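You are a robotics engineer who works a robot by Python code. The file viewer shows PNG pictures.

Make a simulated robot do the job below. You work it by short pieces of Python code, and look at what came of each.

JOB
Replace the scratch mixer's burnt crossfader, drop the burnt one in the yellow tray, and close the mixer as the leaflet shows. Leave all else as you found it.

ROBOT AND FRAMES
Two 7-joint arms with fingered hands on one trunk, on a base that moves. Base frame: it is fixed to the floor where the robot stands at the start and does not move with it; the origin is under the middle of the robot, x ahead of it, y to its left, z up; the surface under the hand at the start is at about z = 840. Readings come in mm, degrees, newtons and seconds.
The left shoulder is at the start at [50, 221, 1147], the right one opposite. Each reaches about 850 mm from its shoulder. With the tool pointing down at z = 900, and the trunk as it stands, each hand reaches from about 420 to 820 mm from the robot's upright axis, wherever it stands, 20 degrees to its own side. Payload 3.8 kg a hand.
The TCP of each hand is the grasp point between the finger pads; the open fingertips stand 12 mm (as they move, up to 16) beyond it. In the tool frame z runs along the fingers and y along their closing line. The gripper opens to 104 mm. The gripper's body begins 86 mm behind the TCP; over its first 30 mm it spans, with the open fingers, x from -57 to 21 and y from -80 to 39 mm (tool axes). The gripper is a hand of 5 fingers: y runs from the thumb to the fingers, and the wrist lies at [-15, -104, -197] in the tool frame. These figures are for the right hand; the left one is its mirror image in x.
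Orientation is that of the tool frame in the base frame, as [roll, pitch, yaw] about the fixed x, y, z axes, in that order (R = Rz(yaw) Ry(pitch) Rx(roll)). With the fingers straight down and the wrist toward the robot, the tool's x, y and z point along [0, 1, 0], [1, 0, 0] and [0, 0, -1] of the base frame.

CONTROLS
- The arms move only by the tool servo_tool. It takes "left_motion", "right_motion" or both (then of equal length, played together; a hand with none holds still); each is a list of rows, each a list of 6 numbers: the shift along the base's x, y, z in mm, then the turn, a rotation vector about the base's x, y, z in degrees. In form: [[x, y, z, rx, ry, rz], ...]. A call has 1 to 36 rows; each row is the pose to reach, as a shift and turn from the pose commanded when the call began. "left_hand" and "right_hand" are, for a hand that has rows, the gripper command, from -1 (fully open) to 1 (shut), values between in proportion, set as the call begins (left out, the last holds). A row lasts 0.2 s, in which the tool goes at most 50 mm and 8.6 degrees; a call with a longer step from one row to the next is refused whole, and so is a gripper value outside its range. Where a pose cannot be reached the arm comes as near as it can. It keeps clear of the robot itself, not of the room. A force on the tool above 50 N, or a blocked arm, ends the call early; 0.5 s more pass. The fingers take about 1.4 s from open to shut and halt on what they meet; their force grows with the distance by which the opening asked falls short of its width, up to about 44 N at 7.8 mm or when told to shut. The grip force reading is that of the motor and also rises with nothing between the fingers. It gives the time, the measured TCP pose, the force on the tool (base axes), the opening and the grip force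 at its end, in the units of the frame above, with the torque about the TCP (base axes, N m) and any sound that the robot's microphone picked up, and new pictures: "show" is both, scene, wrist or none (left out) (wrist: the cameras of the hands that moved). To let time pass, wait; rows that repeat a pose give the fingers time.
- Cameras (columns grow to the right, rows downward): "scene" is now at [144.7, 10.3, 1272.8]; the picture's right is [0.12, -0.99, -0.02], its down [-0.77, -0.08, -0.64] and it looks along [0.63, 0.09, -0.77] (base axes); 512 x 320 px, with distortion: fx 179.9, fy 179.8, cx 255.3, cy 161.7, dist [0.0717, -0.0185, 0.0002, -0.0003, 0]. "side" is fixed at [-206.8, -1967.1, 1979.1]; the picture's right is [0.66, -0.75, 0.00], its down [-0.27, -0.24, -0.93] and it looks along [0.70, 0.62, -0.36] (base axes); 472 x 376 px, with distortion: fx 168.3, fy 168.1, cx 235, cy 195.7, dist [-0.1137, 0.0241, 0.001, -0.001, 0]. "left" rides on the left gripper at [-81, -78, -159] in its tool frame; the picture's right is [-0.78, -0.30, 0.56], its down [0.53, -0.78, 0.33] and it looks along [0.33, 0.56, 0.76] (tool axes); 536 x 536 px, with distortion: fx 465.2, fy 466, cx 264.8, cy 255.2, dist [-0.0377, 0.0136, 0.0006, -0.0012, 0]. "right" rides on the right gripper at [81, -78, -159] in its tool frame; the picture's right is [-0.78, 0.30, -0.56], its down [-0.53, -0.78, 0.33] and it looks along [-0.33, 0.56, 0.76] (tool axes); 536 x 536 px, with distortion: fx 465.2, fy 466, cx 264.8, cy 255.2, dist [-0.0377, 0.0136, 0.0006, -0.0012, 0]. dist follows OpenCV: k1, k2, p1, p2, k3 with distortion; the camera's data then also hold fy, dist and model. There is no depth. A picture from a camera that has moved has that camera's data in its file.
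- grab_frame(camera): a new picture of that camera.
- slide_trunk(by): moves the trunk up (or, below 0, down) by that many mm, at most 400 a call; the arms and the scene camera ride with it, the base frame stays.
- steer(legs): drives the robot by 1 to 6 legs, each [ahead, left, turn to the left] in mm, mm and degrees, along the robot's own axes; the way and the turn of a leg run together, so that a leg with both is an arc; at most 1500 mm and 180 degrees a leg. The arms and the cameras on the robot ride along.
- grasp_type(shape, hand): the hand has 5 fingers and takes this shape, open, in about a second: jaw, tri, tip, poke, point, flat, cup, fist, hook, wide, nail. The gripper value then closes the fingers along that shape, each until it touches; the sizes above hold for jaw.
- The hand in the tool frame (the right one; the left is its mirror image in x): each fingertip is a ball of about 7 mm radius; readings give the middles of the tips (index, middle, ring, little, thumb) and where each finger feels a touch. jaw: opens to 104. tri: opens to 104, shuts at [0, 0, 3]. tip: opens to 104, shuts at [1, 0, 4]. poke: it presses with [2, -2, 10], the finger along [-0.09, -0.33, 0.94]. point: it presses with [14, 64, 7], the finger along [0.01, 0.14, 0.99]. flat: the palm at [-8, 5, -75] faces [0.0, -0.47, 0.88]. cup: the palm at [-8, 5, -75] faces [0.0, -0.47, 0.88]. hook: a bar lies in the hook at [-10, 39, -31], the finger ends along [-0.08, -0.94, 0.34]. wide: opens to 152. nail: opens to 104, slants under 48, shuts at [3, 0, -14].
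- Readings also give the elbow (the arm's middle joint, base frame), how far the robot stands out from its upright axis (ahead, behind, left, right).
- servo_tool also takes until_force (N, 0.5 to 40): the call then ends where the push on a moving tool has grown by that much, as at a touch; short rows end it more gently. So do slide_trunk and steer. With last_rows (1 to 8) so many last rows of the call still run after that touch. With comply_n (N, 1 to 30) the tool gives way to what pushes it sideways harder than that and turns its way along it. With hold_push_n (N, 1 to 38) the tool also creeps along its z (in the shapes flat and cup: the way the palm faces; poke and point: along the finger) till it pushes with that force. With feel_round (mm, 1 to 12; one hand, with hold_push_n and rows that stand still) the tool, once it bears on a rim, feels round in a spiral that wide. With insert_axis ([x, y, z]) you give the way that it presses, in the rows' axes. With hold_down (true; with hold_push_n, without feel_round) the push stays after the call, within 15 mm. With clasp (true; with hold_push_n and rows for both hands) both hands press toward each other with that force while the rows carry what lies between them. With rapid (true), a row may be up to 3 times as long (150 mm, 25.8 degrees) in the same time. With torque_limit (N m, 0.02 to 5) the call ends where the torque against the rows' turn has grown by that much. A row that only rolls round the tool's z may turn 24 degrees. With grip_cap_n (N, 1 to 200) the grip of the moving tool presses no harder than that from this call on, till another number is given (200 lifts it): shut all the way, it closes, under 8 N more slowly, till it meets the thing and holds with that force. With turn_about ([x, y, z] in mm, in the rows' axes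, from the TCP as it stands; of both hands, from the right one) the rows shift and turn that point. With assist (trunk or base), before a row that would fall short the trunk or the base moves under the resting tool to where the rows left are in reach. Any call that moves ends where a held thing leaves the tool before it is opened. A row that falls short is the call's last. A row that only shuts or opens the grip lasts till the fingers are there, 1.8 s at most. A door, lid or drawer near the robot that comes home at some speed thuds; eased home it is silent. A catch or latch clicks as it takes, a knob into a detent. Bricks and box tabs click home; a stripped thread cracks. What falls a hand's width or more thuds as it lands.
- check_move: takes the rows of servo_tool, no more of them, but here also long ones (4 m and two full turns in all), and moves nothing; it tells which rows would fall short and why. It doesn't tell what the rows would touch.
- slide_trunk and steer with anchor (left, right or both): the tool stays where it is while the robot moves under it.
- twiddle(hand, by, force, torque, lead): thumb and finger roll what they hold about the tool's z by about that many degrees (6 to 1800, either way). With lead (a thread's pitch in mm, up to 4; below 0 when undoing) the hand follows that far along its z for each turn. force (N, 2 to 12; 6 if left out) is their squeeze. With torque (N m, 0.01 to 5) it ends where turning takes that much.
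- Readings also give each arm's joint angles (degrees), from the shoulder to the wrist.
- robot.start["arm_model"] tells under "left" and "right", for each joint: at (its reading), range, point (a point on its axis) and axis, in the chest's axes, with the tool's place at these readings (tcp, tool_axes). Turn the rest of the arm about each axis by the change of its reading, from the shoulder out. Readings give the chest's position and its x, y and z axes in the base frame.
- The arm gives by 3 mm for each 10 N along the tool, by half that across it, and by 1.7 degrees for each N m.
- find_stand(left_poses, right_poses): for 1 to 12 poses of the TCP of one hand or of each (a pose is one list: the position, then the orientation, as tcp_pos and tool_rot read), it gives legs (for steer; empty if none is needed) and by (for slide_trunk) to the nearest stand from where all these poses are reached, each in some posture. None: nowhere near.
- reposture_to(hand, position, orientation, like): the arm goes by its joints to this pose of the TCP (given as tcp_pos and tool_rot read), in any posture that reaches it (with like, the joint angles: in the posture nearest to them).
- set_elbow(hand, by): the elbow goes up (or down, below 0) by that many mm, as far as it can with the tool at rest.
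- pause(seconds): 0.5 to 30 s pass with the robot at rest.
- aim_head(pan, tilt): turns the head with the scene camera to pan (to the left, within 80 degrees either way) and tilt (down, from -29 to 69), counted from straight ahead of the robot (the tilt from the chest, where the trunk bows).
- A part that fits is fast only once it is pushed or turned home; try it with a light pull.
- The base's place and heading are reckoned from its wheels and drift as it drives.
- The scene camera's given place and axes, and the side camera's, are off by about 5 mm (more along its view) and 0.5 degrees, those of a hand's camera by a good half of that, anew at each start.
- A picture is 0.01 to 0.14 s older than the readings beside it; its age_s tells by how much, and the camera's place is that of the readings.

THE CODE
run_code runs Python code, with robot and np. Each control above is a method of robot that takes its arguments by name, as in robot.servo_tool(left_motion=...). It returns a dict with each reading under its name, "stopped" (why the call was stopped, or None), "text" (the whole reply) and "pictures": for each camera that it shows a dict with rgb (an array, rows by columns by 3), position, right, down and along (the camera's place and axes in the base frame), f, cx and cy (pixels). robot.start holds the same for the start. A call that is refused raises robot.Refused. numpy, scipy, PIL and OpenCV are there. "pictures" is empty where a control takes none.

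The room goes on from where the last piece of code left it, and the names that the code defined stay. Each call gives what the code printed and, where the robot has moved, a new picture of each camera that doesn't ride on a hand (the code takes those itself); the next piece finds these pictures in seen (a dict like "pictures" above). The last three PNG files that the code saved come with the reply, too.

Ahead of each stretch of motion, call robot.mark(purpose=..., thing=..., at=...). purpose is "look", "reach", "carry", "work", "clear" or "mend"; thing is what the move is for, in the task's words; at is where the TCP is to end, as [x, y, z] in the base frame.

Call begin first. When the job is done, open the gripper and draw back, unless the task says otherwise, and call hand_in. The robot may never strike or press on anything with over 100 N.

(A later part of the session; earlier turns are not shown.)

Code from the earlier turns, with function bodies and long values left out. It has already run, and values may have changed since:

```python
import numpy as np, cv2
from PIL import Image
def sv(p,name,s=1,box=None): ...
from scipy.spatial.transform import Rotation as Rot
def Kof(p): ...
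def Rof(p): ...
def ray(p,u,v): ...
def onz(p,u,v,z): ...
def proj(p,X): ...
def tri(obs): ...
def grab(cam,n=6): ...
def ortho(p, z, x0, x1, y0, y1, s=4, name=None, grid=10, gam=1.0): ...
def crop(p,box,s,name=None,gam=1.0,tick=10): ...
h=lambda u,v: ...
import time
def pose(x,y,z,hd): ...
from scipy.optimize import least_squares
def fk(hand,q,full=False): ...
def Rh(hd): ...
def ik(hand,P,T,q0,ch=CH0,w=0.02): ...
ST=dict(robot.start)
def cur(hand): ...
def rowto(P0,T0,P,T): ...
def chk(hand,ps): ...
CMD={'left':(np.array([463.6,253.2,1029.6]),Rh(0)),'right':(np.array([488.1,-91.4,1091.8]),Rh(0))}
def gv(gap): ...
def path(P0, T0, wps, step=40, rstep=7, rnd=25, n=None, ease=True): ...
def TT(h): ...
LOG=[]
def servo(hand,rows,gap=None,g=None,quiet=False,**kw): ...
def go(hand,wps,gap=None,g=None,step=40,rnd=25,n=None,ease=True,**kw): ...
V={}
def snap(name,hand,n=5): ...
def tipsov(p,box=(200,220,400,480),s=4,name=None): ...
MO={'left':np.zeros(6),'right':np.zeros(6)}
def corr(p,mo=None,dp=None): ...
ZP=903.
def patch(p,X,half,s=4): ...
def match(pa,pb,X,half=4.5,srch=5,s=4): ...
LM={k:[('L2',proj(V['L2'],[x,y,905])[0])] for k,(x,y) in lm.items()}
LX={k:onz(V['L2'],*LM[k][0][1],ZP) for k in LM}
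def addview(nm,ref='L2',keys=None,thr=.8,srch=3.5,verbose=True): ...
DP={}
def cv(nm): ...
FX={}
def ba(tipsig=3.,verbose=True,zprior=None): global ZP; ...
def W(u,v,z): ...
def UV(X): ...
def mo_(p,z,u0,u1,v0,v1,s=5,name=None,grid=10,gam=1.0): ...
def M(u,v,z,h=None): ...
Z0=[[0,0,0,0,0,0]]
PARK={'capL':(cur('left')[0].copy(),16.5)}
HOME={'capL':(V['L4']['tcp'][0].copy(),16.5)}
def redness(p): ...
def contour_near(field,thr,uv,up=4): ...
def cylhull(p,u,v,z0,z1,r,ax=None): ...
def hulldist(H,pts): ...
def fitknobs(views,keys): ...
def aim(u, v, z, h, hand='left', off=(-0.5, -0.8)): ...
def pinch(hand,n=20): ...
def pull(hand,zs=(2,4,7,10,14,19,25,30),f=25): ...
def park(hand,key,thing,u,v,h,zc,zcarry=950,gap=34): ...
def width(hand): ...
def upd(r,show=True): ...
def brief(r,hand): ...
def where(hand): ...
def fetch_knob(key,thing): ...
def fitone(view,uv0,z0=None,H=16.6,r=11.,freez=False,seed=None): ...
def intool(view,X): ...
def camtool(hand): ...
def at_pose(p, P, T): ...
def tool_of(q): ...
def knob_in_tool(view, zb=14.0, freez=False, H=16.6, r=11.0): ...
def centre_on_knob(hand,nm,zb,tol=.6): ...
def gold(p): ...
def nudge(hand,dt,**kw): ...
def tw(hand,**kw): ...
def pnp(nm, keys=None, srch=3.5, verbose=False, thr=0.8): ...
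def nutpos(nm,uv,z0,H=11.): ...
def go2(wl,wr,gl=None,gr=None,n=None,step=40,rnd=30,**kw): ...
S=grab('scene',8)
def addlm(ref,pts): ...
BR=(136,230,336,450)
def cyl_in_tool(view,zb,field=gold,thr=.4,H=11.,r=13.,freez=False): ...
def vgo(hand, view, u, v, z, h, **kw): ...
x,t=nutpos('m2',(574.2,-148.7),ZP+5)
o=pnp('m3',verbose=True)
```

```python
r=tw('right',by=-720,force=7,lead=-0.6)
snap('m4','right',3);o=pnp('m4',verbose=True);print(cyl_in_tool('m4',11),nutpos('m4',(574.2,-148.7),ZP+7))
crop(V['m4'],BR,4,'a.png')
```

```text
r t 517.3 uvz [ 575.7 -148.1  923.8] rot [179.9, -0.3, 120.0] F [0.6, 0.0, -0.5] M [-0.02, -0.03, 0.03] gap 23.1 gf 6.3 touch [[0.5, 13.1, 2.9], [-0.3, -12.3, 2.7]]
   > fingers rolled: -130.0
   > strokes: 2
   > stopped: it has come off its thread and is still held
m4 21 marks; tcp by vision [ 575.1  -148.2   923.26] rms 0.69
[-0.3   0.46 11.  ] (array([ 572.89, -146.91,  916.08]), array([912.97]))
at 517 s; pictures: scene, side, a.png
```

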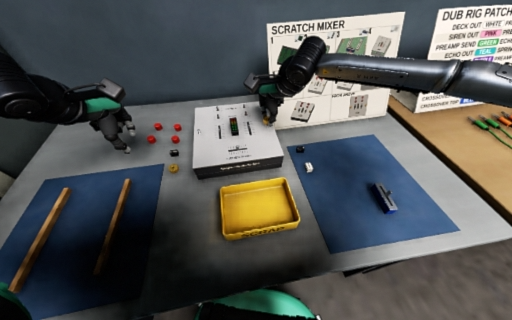

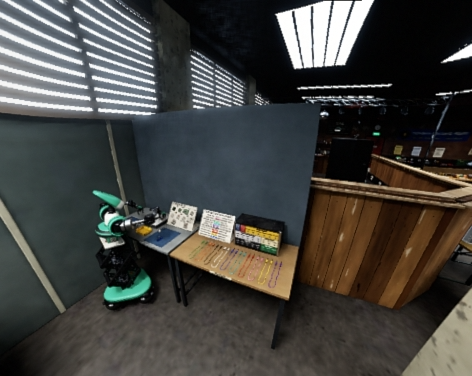

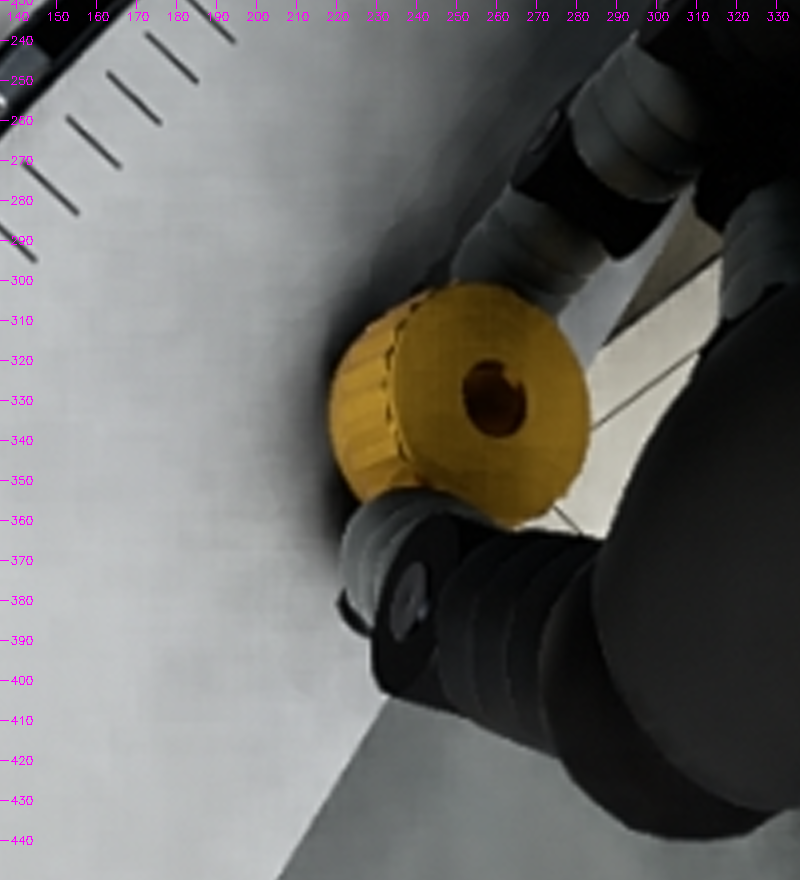

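```python
robot.mark(purpose='carry',thing='right thumb nut',at=list(M(495,-305,855)))
P=UV(CMD['right'][0])
r=go('right',[M(P[0],P[1],945),M(495,-305,935,0),M(495,-305,860.5,0)],rnd=25,step=26,grip_cap_n=10); assert not r['stopped']
snap('m5','right',3);print(cyl_in_tool('m5',11))
r=servo('right',[[0,0,-1.0*i,0,0,0] for i in range(1,11)],until_force=1.8)
assert r['stopped']
PARK['nutR']=(cur('right')[0].copy(),0)
robot.mark(purpose='clear',thing='right thumb nut',at=list(M(470,-290,950)))
r=servo('right',Z0,gap=44)
snap('park_nutR','right',3);print(cyl_in_tool('park_nutR',12))
Image.fromarray(np.hstack([crop(V[k],BR,4) for k in('m5','park_nutR')])).save('a.png')
sv(V['park_nutR'],'b.png',2)
```

```text
r t 520.3 uvz [ 493.7 -303.8  859.4] rot [-179.8, 0.3, 90.1] F [0.7, 0.9, -1.3] M [-0.02, 0.01, 0.02] gap 22.3 gf 10.5 touch [[-0.1, 12.3, 3.2], [0.5, -11.3, 2.7]]
[-0.46  0.47 11.  ]
r t 522.4 uvz [ 494.5 -305.7  854.5] rot [-179.8, 0.3, 90.1] F [-0.8, 0.1, 2.1] M [0.02, 0.01, 0.01] gap 22.3 gf 9.7 touch [[0.1, 14.3, 3.8], [-0.5, -11.4, 3.8]]
   > stopped in row 8 (right hand): the force on the tool changed by as much as was asked; the commanded pose now lies on the row's line, as far along as the tool got
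r t 524.4 uvz [ 494.  -305.6  854.6] rot [-179.8, 0.3, 90.1] F [-0.16, -0.26, 1.02] M [-0.01, -0.05, -0.05] gap 45.5 gf 0.0 touch [[2.8, 31.1, 12.3]]
[-0.98  1.37 12.  ]
at 524 s; pictures: scene, side, a.png, b.png
```

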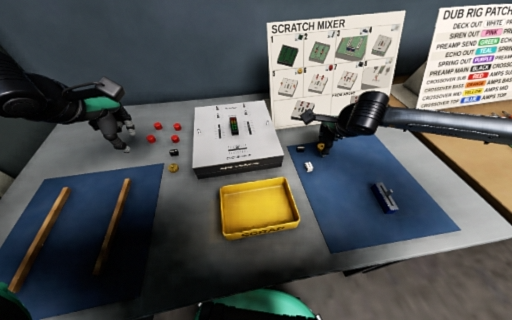

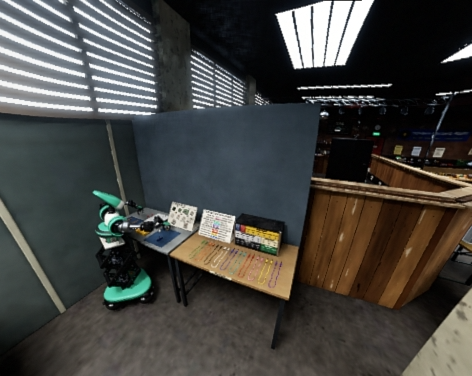

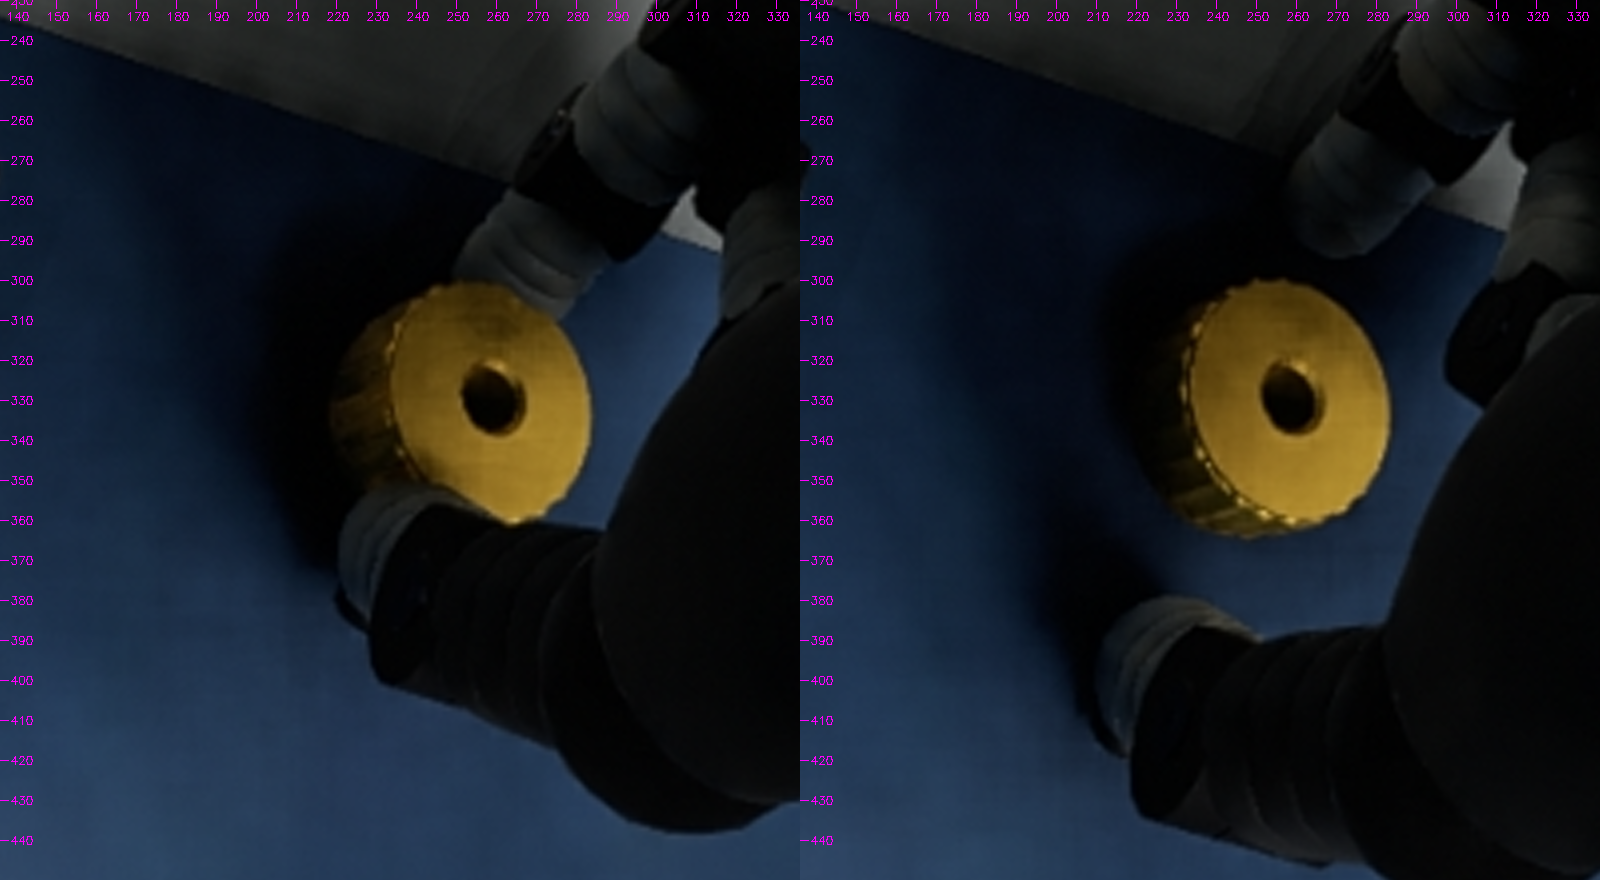

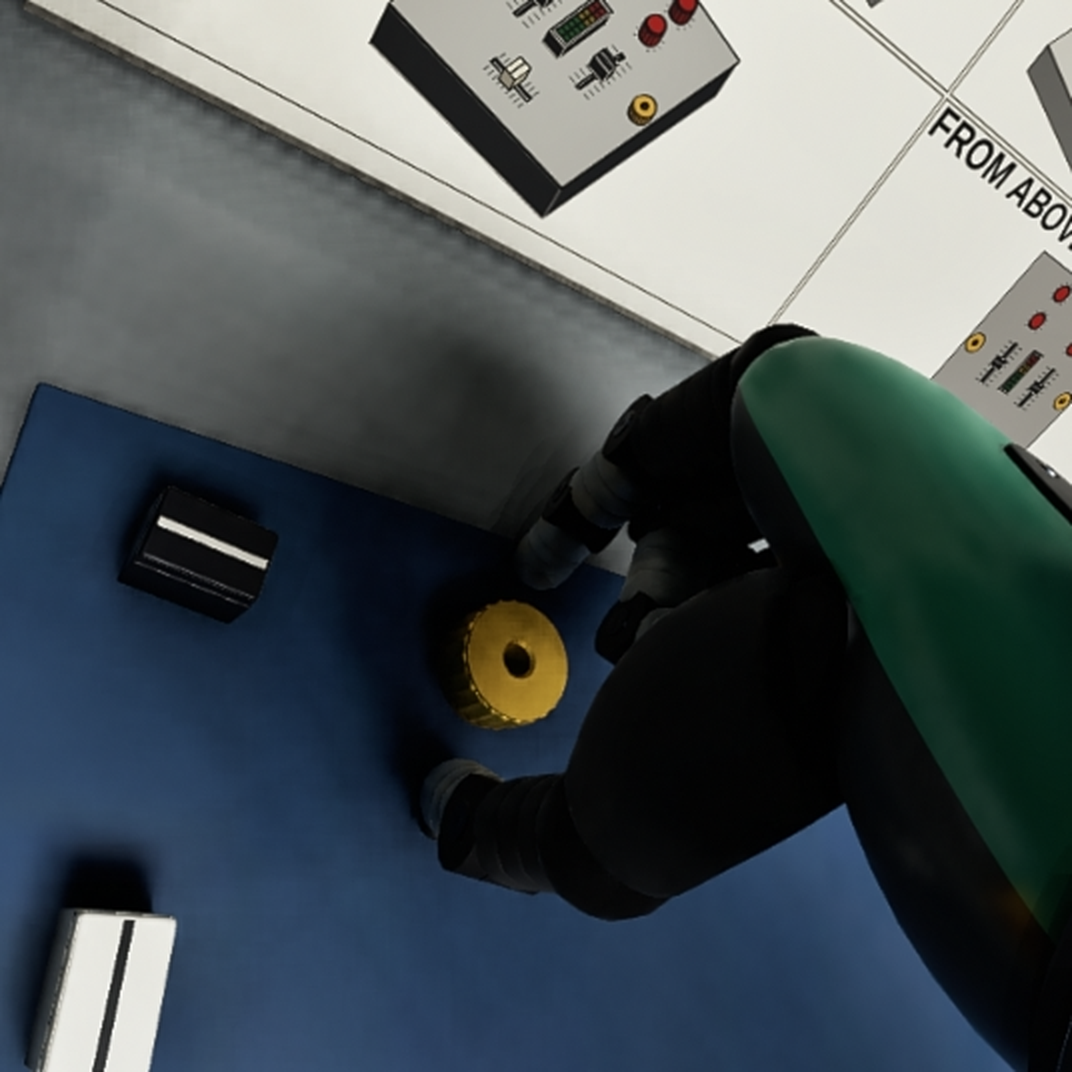

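```python
HP=16.7-90
chk('left',[(*W(572,-44.5,960),HP),(*W(572,-44.5,917),HP),(*W(572,-44.5,960),HP),(*W(572,195,960),HP)])
robot.mark(purpose='reach',thing='mixer faceplate',at=list(M(572,-44.5,917)))
upd(robot.grasp_type(shape='jaw',hand='left'),False)
P=UV(CMD['right'][0])
r=go2([M(572,-44.5,955,HP)],[M(P[0],P[1],900),M(450,-290,965,16.7)],gl=42,step=28)
time.sleep(.5)
print(ST['left_fingertips'],ST['left_joint angles'])
snap('pl0','left',4);pnp('pl0',verbose=True);sv(V['pl0'],'a.png',2)
snap('Rw','right',4);sv(V['Rw'],'b.png',2)
```

```text
every row is in reach
left fingertips at the last pose, as now bent (base frame): [[501.0, 323.0, 955.0], [500.0, 355.0, 1007.0], [514.0, 363.0, 1014.0], [525.0, 368.0, 1021.0], [484.0, 377.0, 956.0]]
l t 529.9 uvz [573.1 -44.6 953. ] rot [179.8, 0.0, 16.6] F [-0.7, 0.9, -0.4] M [0.01, 0.01, 0.01] gap 42.4 gf 0.1 touch []
r t 529.9 uvz [ 449.9 -290.2  965.3] rot [180.0, -0.2, 106.5] F [-0.6, 0.2, -0.5] M [-0.03, -0.02, 0.01] gap 45.0 gf 0.1 touch []
[[-5.9, 28.1, 4.4], [10.7, 27.5, 4.2], [28.1, 28.9, -0.4], [42.0, 31.2, -12.4], [-0.1, -29.1, 2.5]] [106.8, 45.6, -100.8, 85.9, 120.2, -55.9, -42.0]
pl0 18 marks; tcp by vision [572.16 -46.22 954.77] rms 0.92
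at 530 s; pictures: scene, side, a.png, b.png
```

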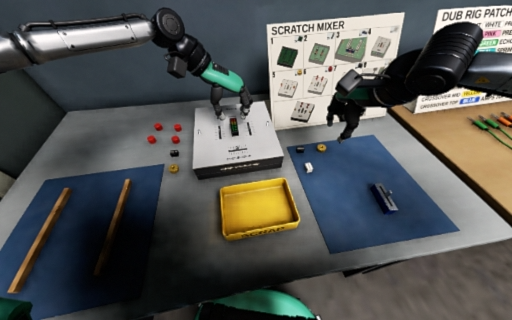

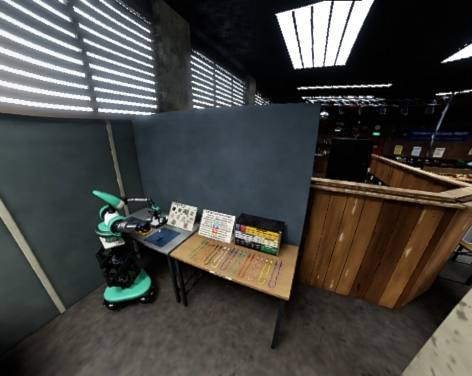

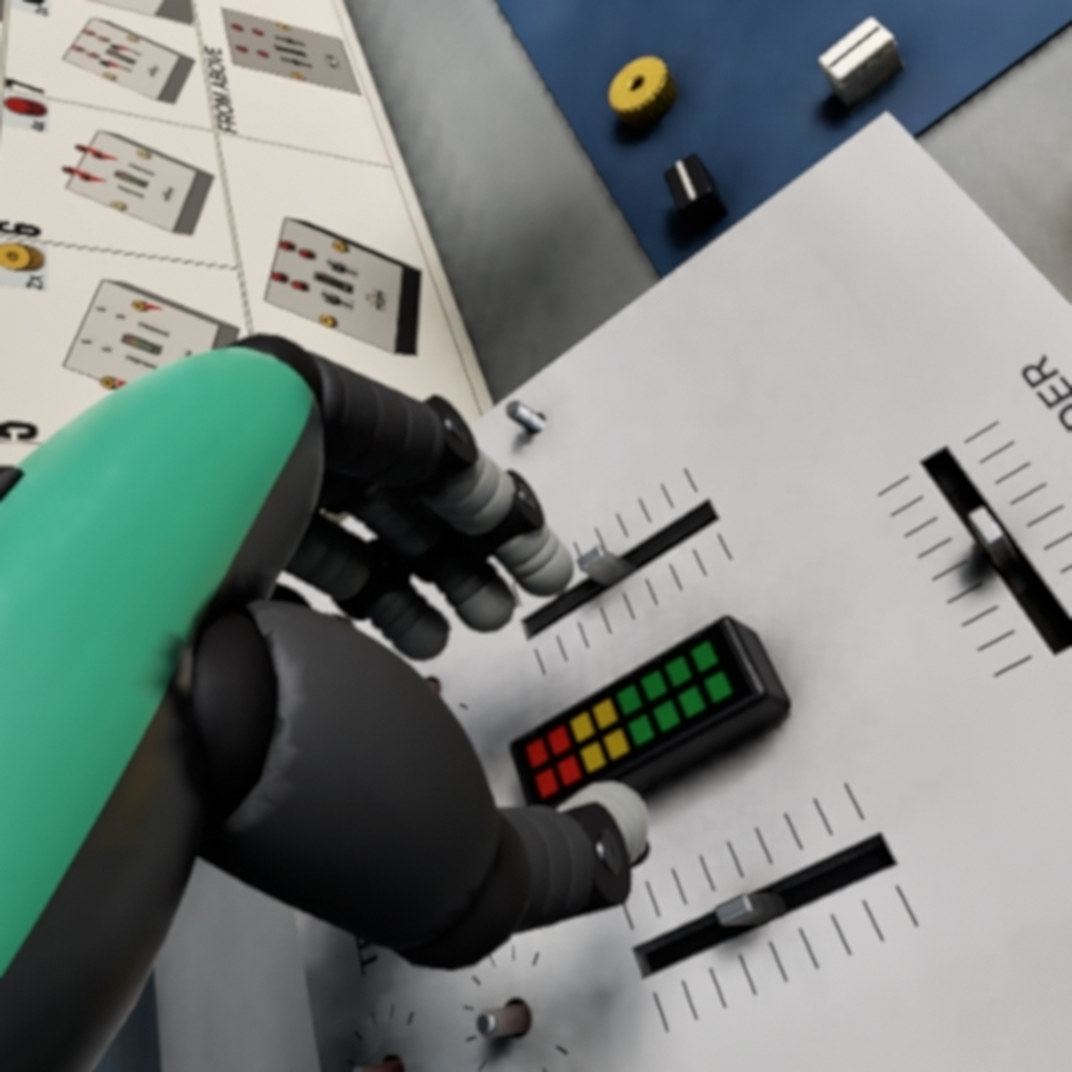

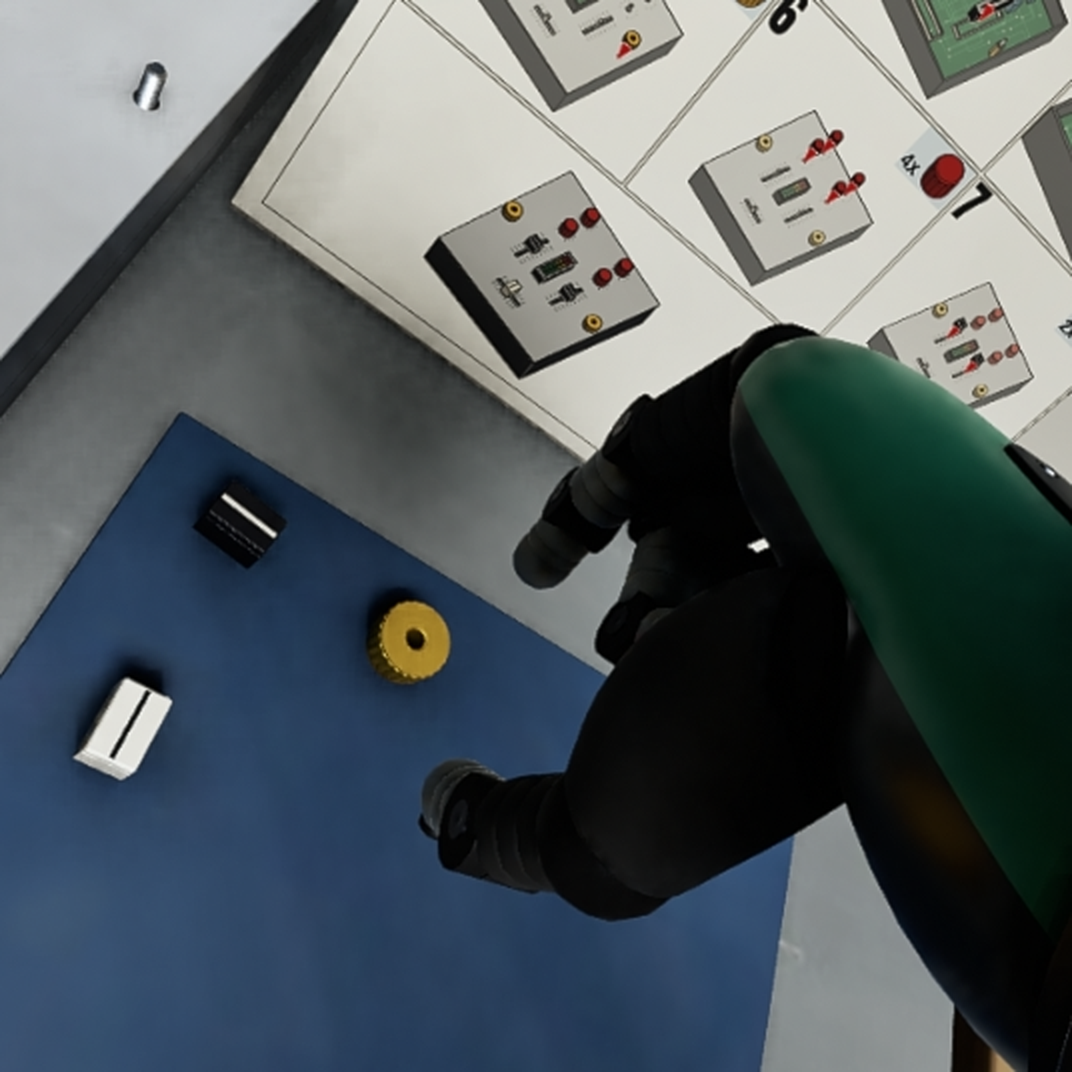

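```python
for k in('pl0','pre_nutR','m1','m3','pre_nutL'): addview(k,verbose=False)
# keep only well-fixed views in the map
for k in LM: LM[k]=[o for i,o in enumerate(LM[k]) if i==0 or o[0] not in('n3','m2','m4','n1')]
t0=time.time();ba(verbose=False);print(time.time()-t0,ZP,{k:v.round(2) for k,v in MO.items()},camtool('left'),camtool('right'))
print('pl0',UV(tool_of(cv('pl0'))[0]).round(1),DP['pl0'].round(2))
for k in('mFL','mFR','mNL','capL_l','capL_r'): print(k,UV(FX[k]).round(1))
a=mo_(cv('pl0'),ZP,430,660,-180,30,4);b=mo_(cv('pl0'),ZP+13,430,660,-180,30,4)
Image.fromarray(np.hstack([a,b])).save('a.png')
```

```text
11.657834768295288 902.3106578286729 {'left': array([-1.49, -1.87,  3.38,  0.24,  0.14, -0.12]), 'right': array([-0.83,  2.91, -4.54,  0.1 , -0.2 ,  0.02])} (array([ -80.76,  -79.6 , -157.95]), array([0.93, 1.01, 0.7 ])) (array([  80.68,  -78.74, -159.37]), array([1.02, 0.96, 1.25]))
pl0 [572.5 -45.6 954.5] [-0.32  0.09  0.14 -0.   -0.01 -0.02]
mFL [599.1 -40.4 920. ]
mFR [599.2 -48.2 920.2]
mNL [550.7 -40.5 920.2]
capL_l [569.3  10.7 919.7]
capL_r [569.7  -9.2 919.2]
at 530 s; pictures: a.png
```

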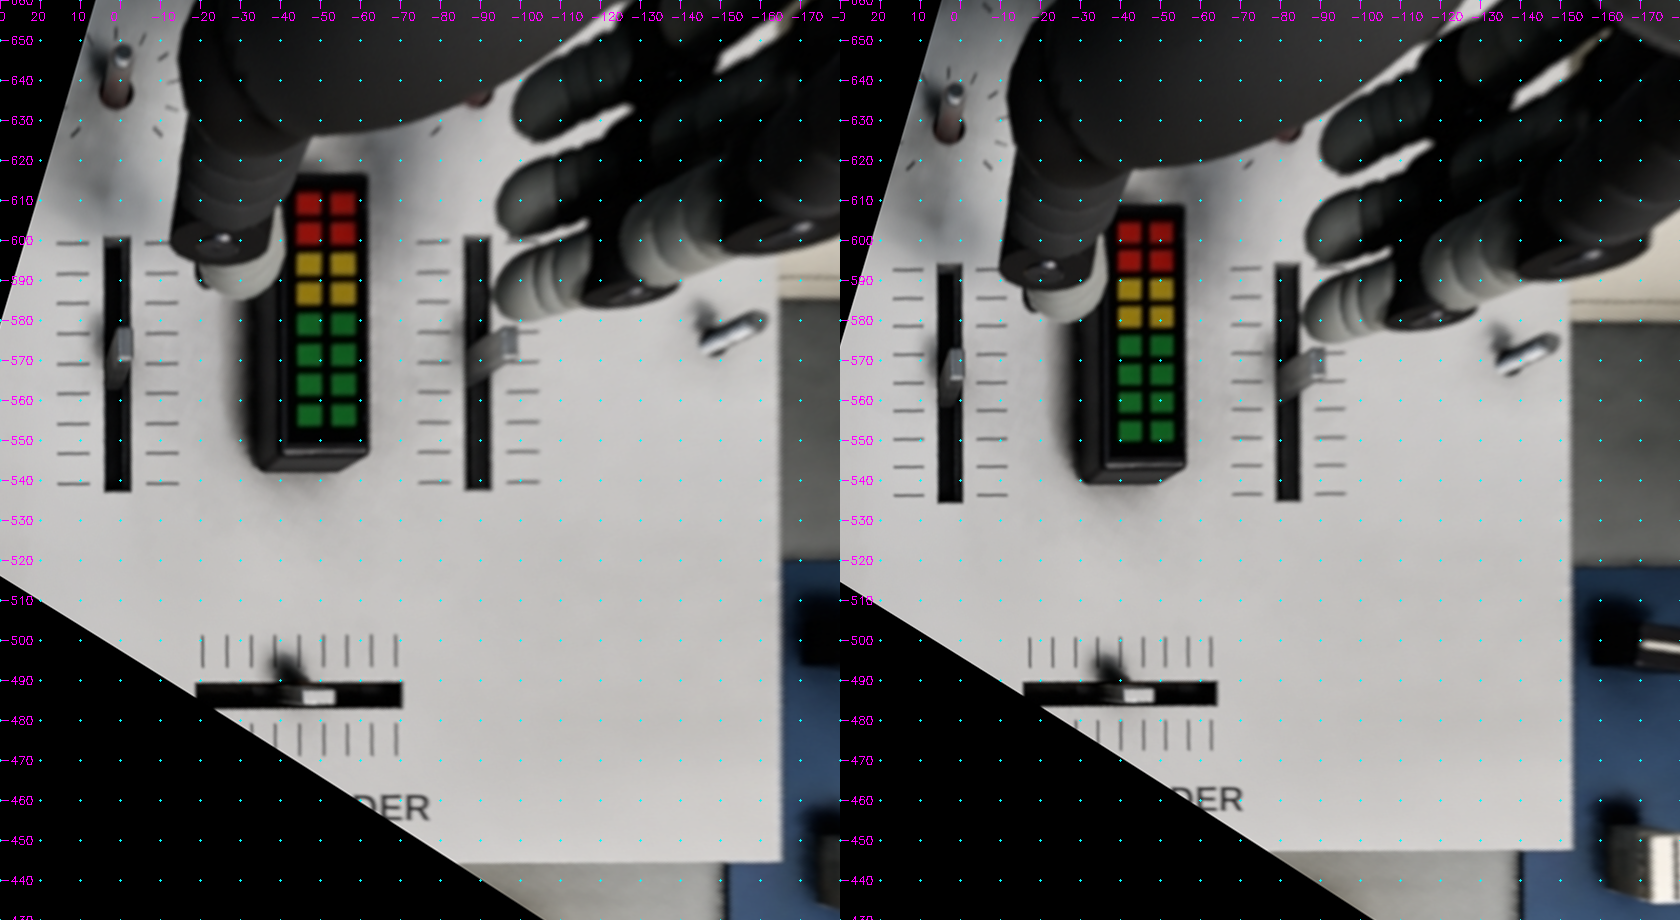

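```python
r=vgo('left','pl0',573,-44.2,916.0,HP,step=14,gap=36); assert not r['stopped']
snap('pl1','left',3);pnp('pl1',verbose=True)
robot.mark(purpose='carry',thing='mixer faceplate',at=list(M(573,195,960)))
r=pinch('left',32);print(ST['left_fingertips'])
snap('pl2','left',4);pnp('pl2',verbose=True);sv(V['pl2'],'a.png',2)
HOME['plate']=(CMD['left'][0].copy(),CMD['left'][1].copy())
```

```text
l t 531.2 uvz [574.2 -45.3 915.1] rot [179.8, 0.0, 16.6] F [0.7, 0.5, 0.7] M [-0.01, -0.03, 0.04] gap 36.6 gf 0.0 touch []
pl1 16 marks; tcp by vision [572.7  -44.16 916.22] rms 0.72
l t 532.9 uvz [575.1 -45.5 915.1] rot [179.7, -0.1, 16.6] F [0.73, -0.86, 0.03] M [-0.04, -0.02, 0.04] gap 12.9 gf 31.6 touch [[-11.0, 10.4, 3.9], [10.9, 9.4, 4.3], [27.2, 9.7, -0.2], [-1.5, -12.2, 2.1]]
[[-11.5, 14.0, 3.6], [10.8, 15.0, 4.9], [26.2, 15.1, -0.5], [43.2, 11.1, -11.9], [-1.4, -15.6, 2.1]]
pl2 16 marks; tcp by vision [574.42 -45.5  915.93] rms 0.73
at 533 s; pictures: scene, side, a.png
```

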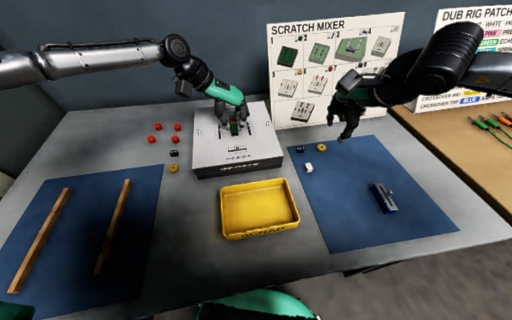

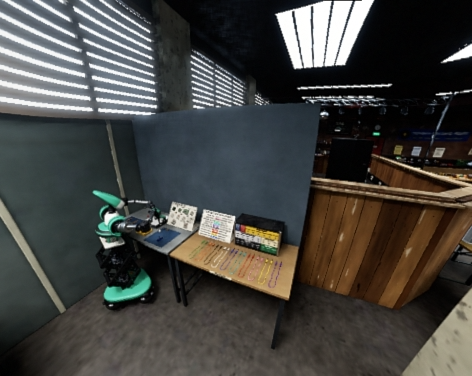

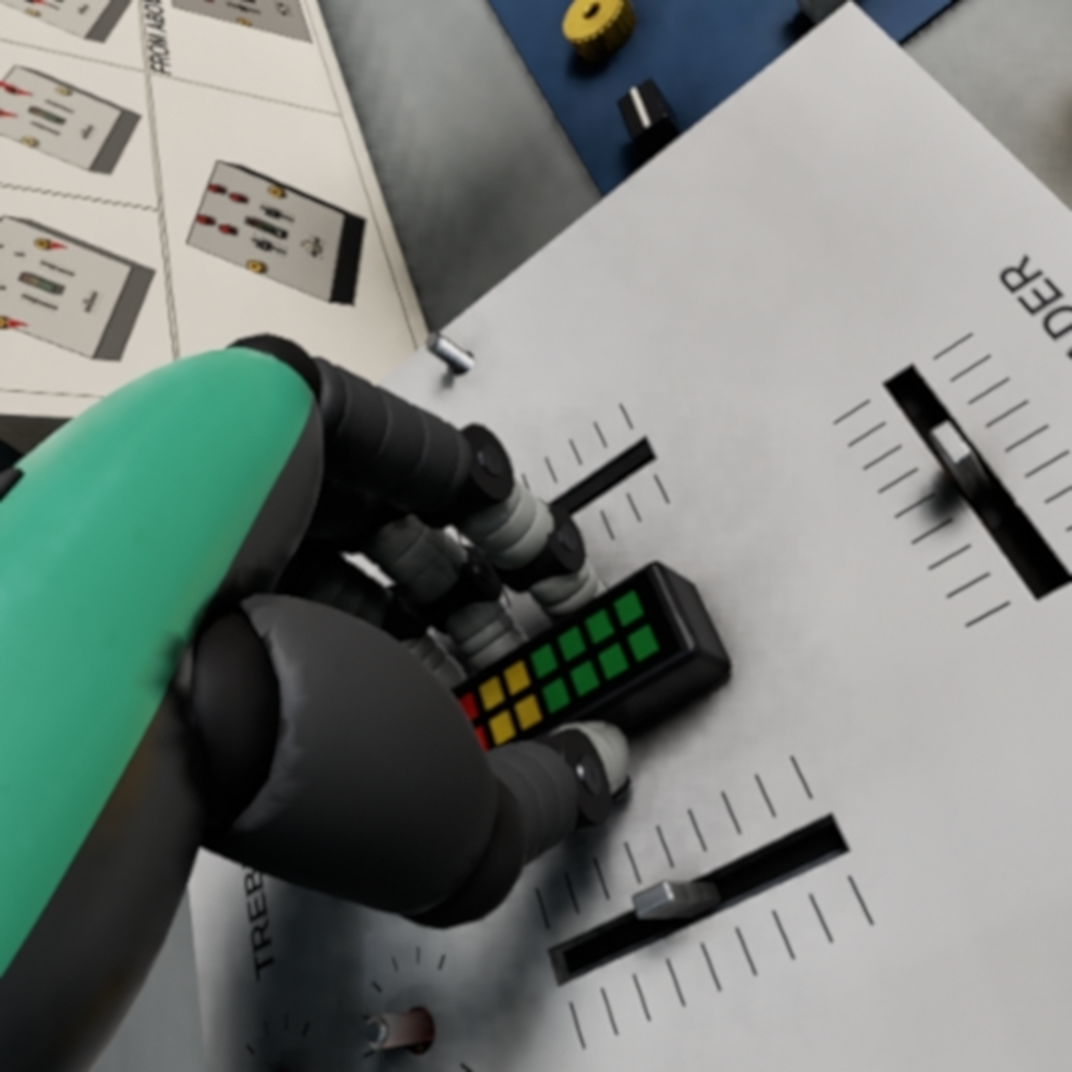

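```python
r=servo('left',[[0,0,z,0,0,0] for z in (1.5,3,5,7.5,10,13,16,20,24)],until_force=14)
snap('pl3','left',4);sv(V['pl3'],'a.png',2)
snap('Rw2','right',4);sv(V['Rw2'],'b.png',2)
```

```text
l t 535.2 uvz [572.4 -44.1 937.7] rot [179.8, 0.0, 16.7] F [-0.8, -0.7, -4.2] M [-0.02, -0.04, 0.06] gap 11.6 gf 32.2 touch [[-5.3, 11.7, 5.4], [9.6, 7.7, 3.4], [26.4, 4.7, -1.9], [-5.2, -11.5, 1.5]]
at 535 s; pictures: scene, side, a.png, b.png
```

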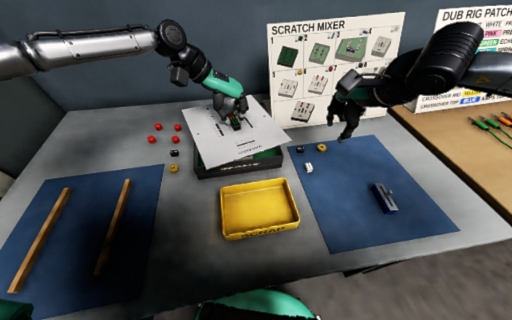

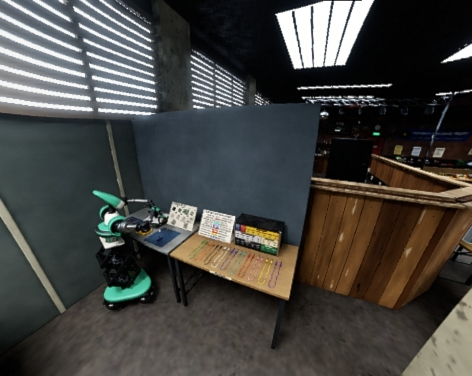

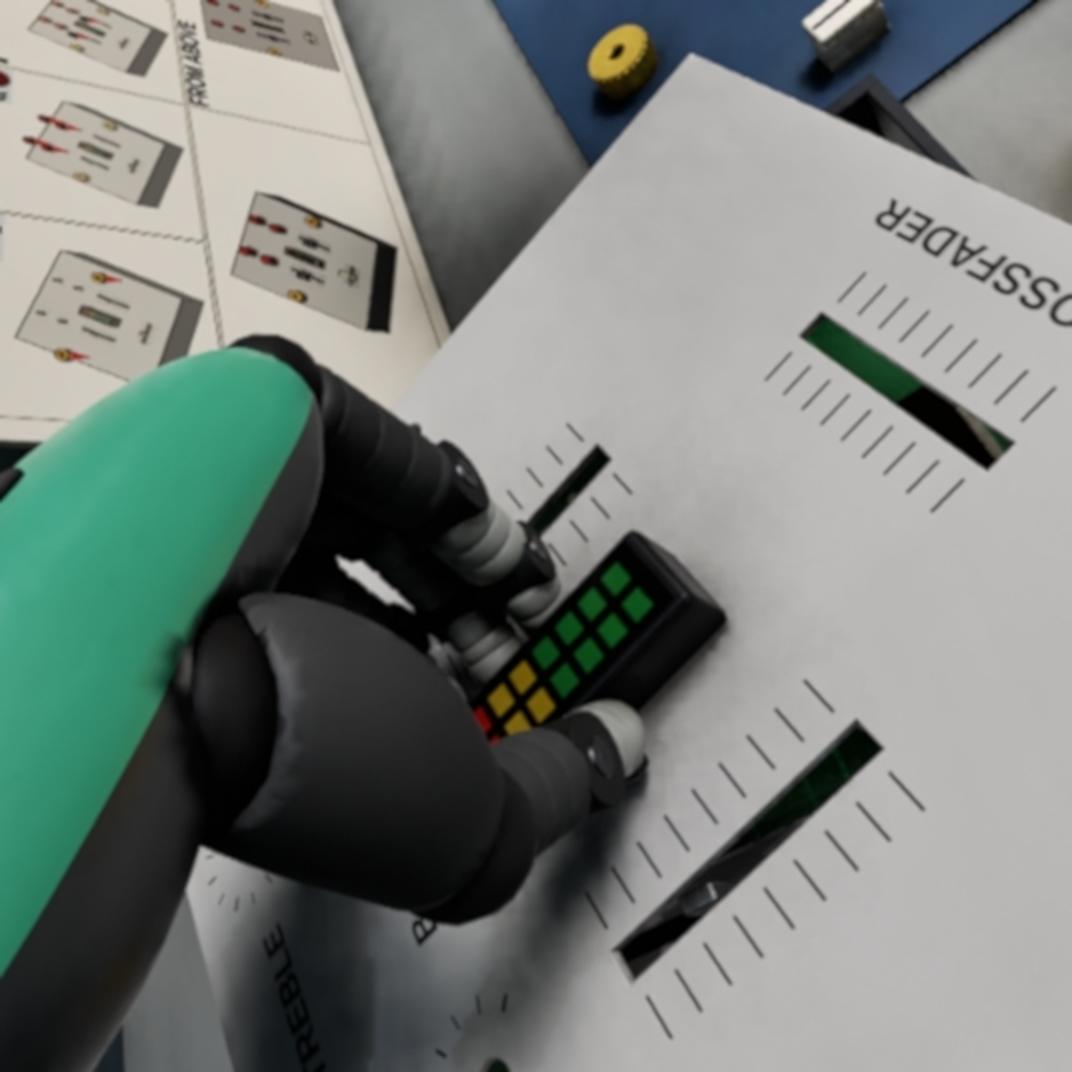

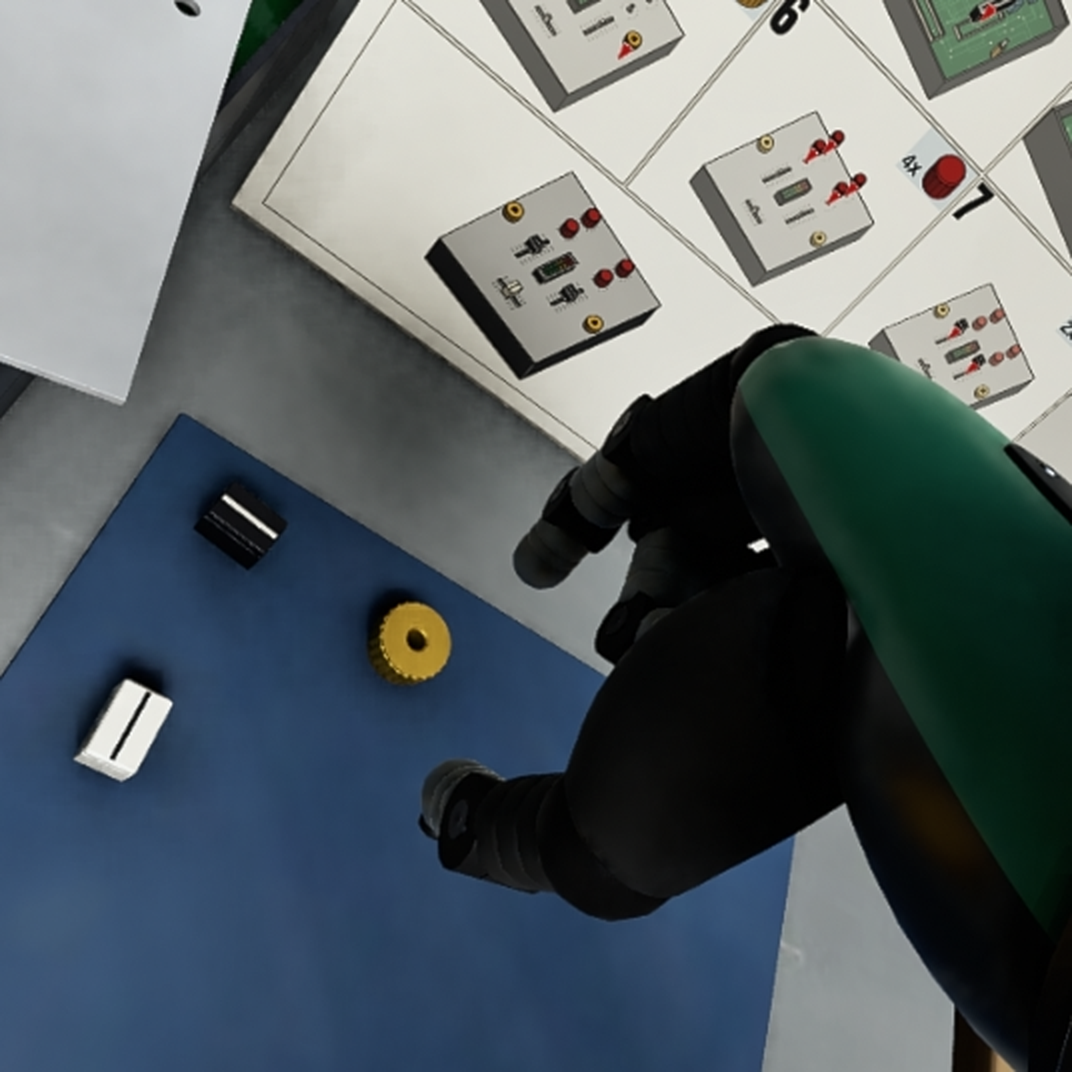

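```python
addlm('pl0',{'NRc':(444.5,-165),'DER':(458,-73),'DE':(458,-66),'xn1':(475,-67),'xf1':(497.5,-67),'xf2':(497.5,-23),'xs2':(486,-19),'slRn':(538,-89.3),'slLf':(600,0.5),'slLn2':(538,0.5),'tLn1':(541,13),'tLn2':(541,-11),'tLf1':(598,13),'tLf2':(598,-11),'tRn2':(541,-78),'tRn3':(541,-101)})
def plate_fix(nm,init=None,pts=None,verbose=True):
    # virtual camera in the plate's home coordinates -> tool pose that puts the plate home
    p=V[nm];base=corr(p)
    def cam(x):
        q=dict(base);R=Rot.from_rotvec(x[3:]).as_matrix();q['position']=x[:3];q['right'],q['down'],q['along']=R;return q
    if init is None: init=base
    x=np.r_[init['position'],Rot.from_matrix(Rof(init)).as_rotvec()]
    if pts is not None:
        X=np.array([W(a,b,ZP) for (a,b),_ in pts]);uv=np.array([h(*c) for _,c in pts])
        x=least_squares(lambda x:(proj(cam(x),X)-uv).ravel(),x,x_scale=[1,1,1,.005,.005,.005]).x
    for it in range(3):
        ob=[]
        for k in LM:
            rf,uv=LM[k][0];m=match(cv(rf),cam(x),onz(cv(rf),*uv,ZP),srch=3)
            if m and m[0]>.85: ob.append((k,m[1]))
        X=np.array([LX[k] for k,_ in ob]);uv=np.array([o[1] for o in ob])
        s=least_squares(lambda x:(proj(cam(x),X)-uv).ravel(),x,x_scale=[1,1,1,.005,.005,.005],loss='cauchy',f_scale=.5);x=s.x
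    q=cam(x);P,T=tool_of(q);PF[nm]=q
    if verbose: print(nm,len(ob),'marks, med',np.median(abs(s.fun)).round(2),'home tcp',UV(P).round(2),'rot',Rot.from_matrix(T).as_euler('xyz',degrees=True).round(2))
    return P,T
PF={}
pts=[((444.5,-165),(692,53)),((483,-70.5),(822,313)),((489.5,-70.5),(801,335)),((483,-18.8),(1016,443)),((489.5,-18.8),(990,470)),((537.3,-2.7),(857,720)),((537.3,3.9),(884,747)),((601,-2.7),(611,950)),((601,3.9),(635,981)),((537.5,-92.6),(600,444))]
plate_fix('pl1');plate_fix('pl2');Ph,Th=plate_fix('pl3',pts=pts)
def plate_corners(Ph,Th,P,T):
    return np.array([UV(P+T@Th.T@(W(u,v,ZP)-Ph)) for u,v in((444.5,-164.5),(444.5,75.5),(704,75.5),(704,-164.5))]).round(1)
print(plate_corners(Ph,Th,*cur('left')))
snap('pl3b','left',2);plate_fix('pl3b',init=PF['pl3'])
mo_(PF['pl3'],ZP,430,720,-180,90,3.5,'a.png')
```

```text
pl1 25 marks, med 0.12 home tcp [572.74 -44.21 916.16] rot [179.85  -0.02  16.71]
pl2 27 marks, med 0.06 home tcp [574.49 -45.61 915.81] rot [179.75  -0.08  16.68]
pl3 27 marks, med 0.13 home tcp [576.09 -45.13 916.72] rot [177.14  -1.37   1.17]
[[ 477.3 -193.6  918.6]
 [ 413.1   37.3  930.9]
 [ 663.   107.   928.1]
 [ 727.3 -123.9  915.9]]
pl3b 27 marks, med 0.18 home tcp [576.13 -45.17 916.56] rot [177.07  -1.43   1.17]
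at 535 s; pictures: a.png
```

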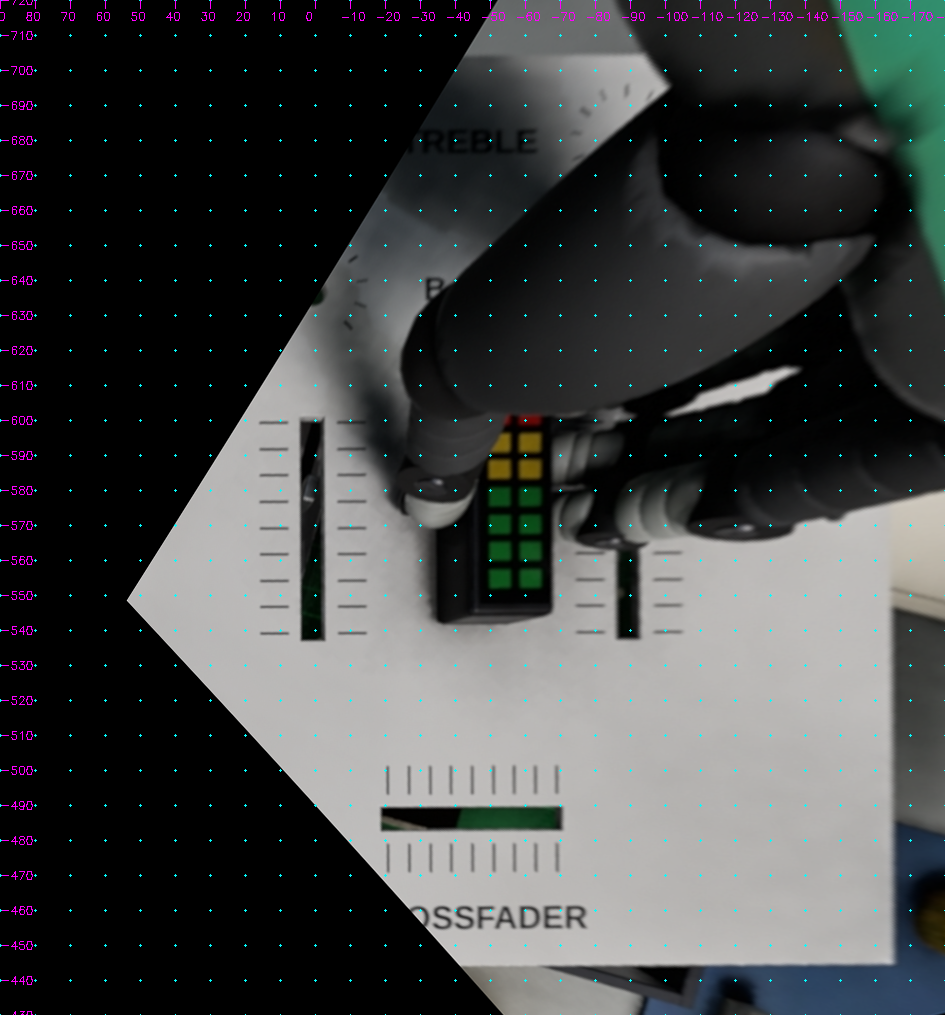

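```python
P=UV(CMD['left'][0])
r=go('left',[(*W(P[0],P[1],965),CMD['left'][1]),(*W(572,195,965),Th)],rnd=18,step=22); assert not r['stopped']
snap('pl4','left',3);Ph,Th=plate_fix('pl4',init=PF['pl3']);print(plate_corners(Ph,Th,*cur('left')))
S=grab('scene',8);S2=S;crop(S,(170,85,300,190),9,'a.png',gam=.7);sv(V['pl4'],'b.png',2)
```

```text
l t 539.5 uvz [573.  194.1 965.7] rot [176.8, -1.4, 1.1] F [-0.3, -0.3, -4.7] M [0.0, 0.01, -0.02] gap 12.0 gf 32.0 touch [[-9.4, 9.2, 3.7], [11.2, 8.8, 4.5], [28.4, 7.7, 0.7], [0.6, -13.1, 3.2]]
Traceback (most recent call last):
  File "code57", line 4, in <module>
    snap('pl4','left',3);Ph,Th=plate_fix('pl4',init=PF['pl3']);print(plate_corners(Ph,Th,*cur('left')))
                               ~~~~~~~~~^^^^^^^^^^^^^^^^^^^^^^
  File "code56", line 19, in plate_fix
    s=least_squares(lambda x:(proj(cam(x),X)-uv).ravel(),x,x_scale=[1,1,1,.005,.005,.005],loss='cauchy',f_scale=.5);x=s.x
  File "code56", line 19, in <lambda>
    s=least_squares(lambda x:(proj(cam(x),X)-uv).ravel(),x,x_scale=[1,1,1,.005,.005,.005],loss='cauchy',f_scale=.5);x=s.x
                              ~~~~^^^^^^^^^^
  File "code2", line 11, in proj
    X=np.atleast_2d(np.asarray(X,float)); c=(X-np.asarray(p['position']))@Rof(p).T
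                                             ~^~~~~~~~~~~~~~~~~~~~~~~~~~
ValueError: operands could not be broadcast together with shapes (1,0) (3,)
at 540 s; pictures: scene, side
```

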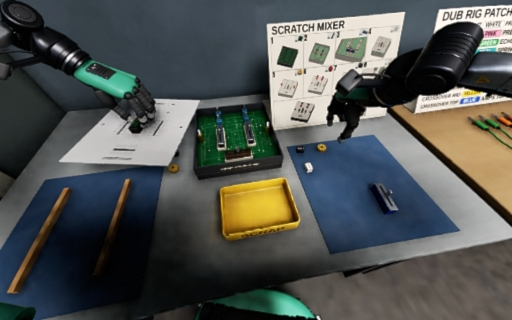

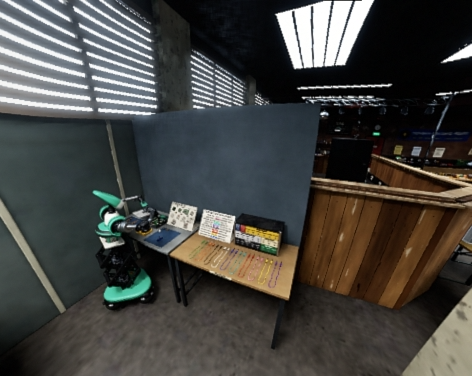

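```python
S=grab('scene',8);S2=S;crop(S,(170,85,300,190),9,'a.png',gam=.7);sv(V['pl4'],'b.png',2)
def plate_find(nm,verbose=True):
    # coarse search over the plate's yaw in the grip, then refine
    P0,T0=tool_of(PF['pl2']);best=None
    for a in np.arange(-22,10,1.5):
        q=at_pose(V[nm],P0,Rot.from_rotvec([0,0,np.radians(a)]).as_matrix()@T0);n=0
        for k in('xn1','xf1','xf2','DER','DE','tLn1','tLn2','tLf1','tLf2','slLn2','xs2','NRc'):
            rf,uv=LM[k][0];m=match(cv(rf),q,onz(cv(rf),*uv,ZP),srch=4)
            if m and m[0]>.8:n+=m[0]
        if best is None or n>best[0]:best=(n,a,q)
    return plate_fix(nm,init=best[2],verbose=verbose)
Ph,Th=plate_find('pl4');print(plate_corners(Ph,Th,*cur('left')))
for i in range(3):
    time.sleep(.7);snap('tmp','left',1);plate_find('tmp')
```

```text
pl4 25 marks, med 0.1 home tcp [572.93 -46.85 917.38] rot [178.11  -2.44  15.34]
[[419.3 111.6 955.7]
 [478.4 344.1 950.3]
 [729.8 280.1 945.4]
 [670.7  47.5 950.9]]
tmp 25 marks, med 0.1 home tcp [572.93 -46.84 917.38] rot [178.1   -2.43  15.33]
tmp 25 marks, med 0.1 home tcp [572.92 -46.86 917.38] rot [178.2   -2.43  15.34]
tmp 25 marks, med 0.1 home tcp [572.91 -46.82 917.44] rot [178.08  -2.42  15.33]
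at 540 s; pictures: a.png, b.png
```

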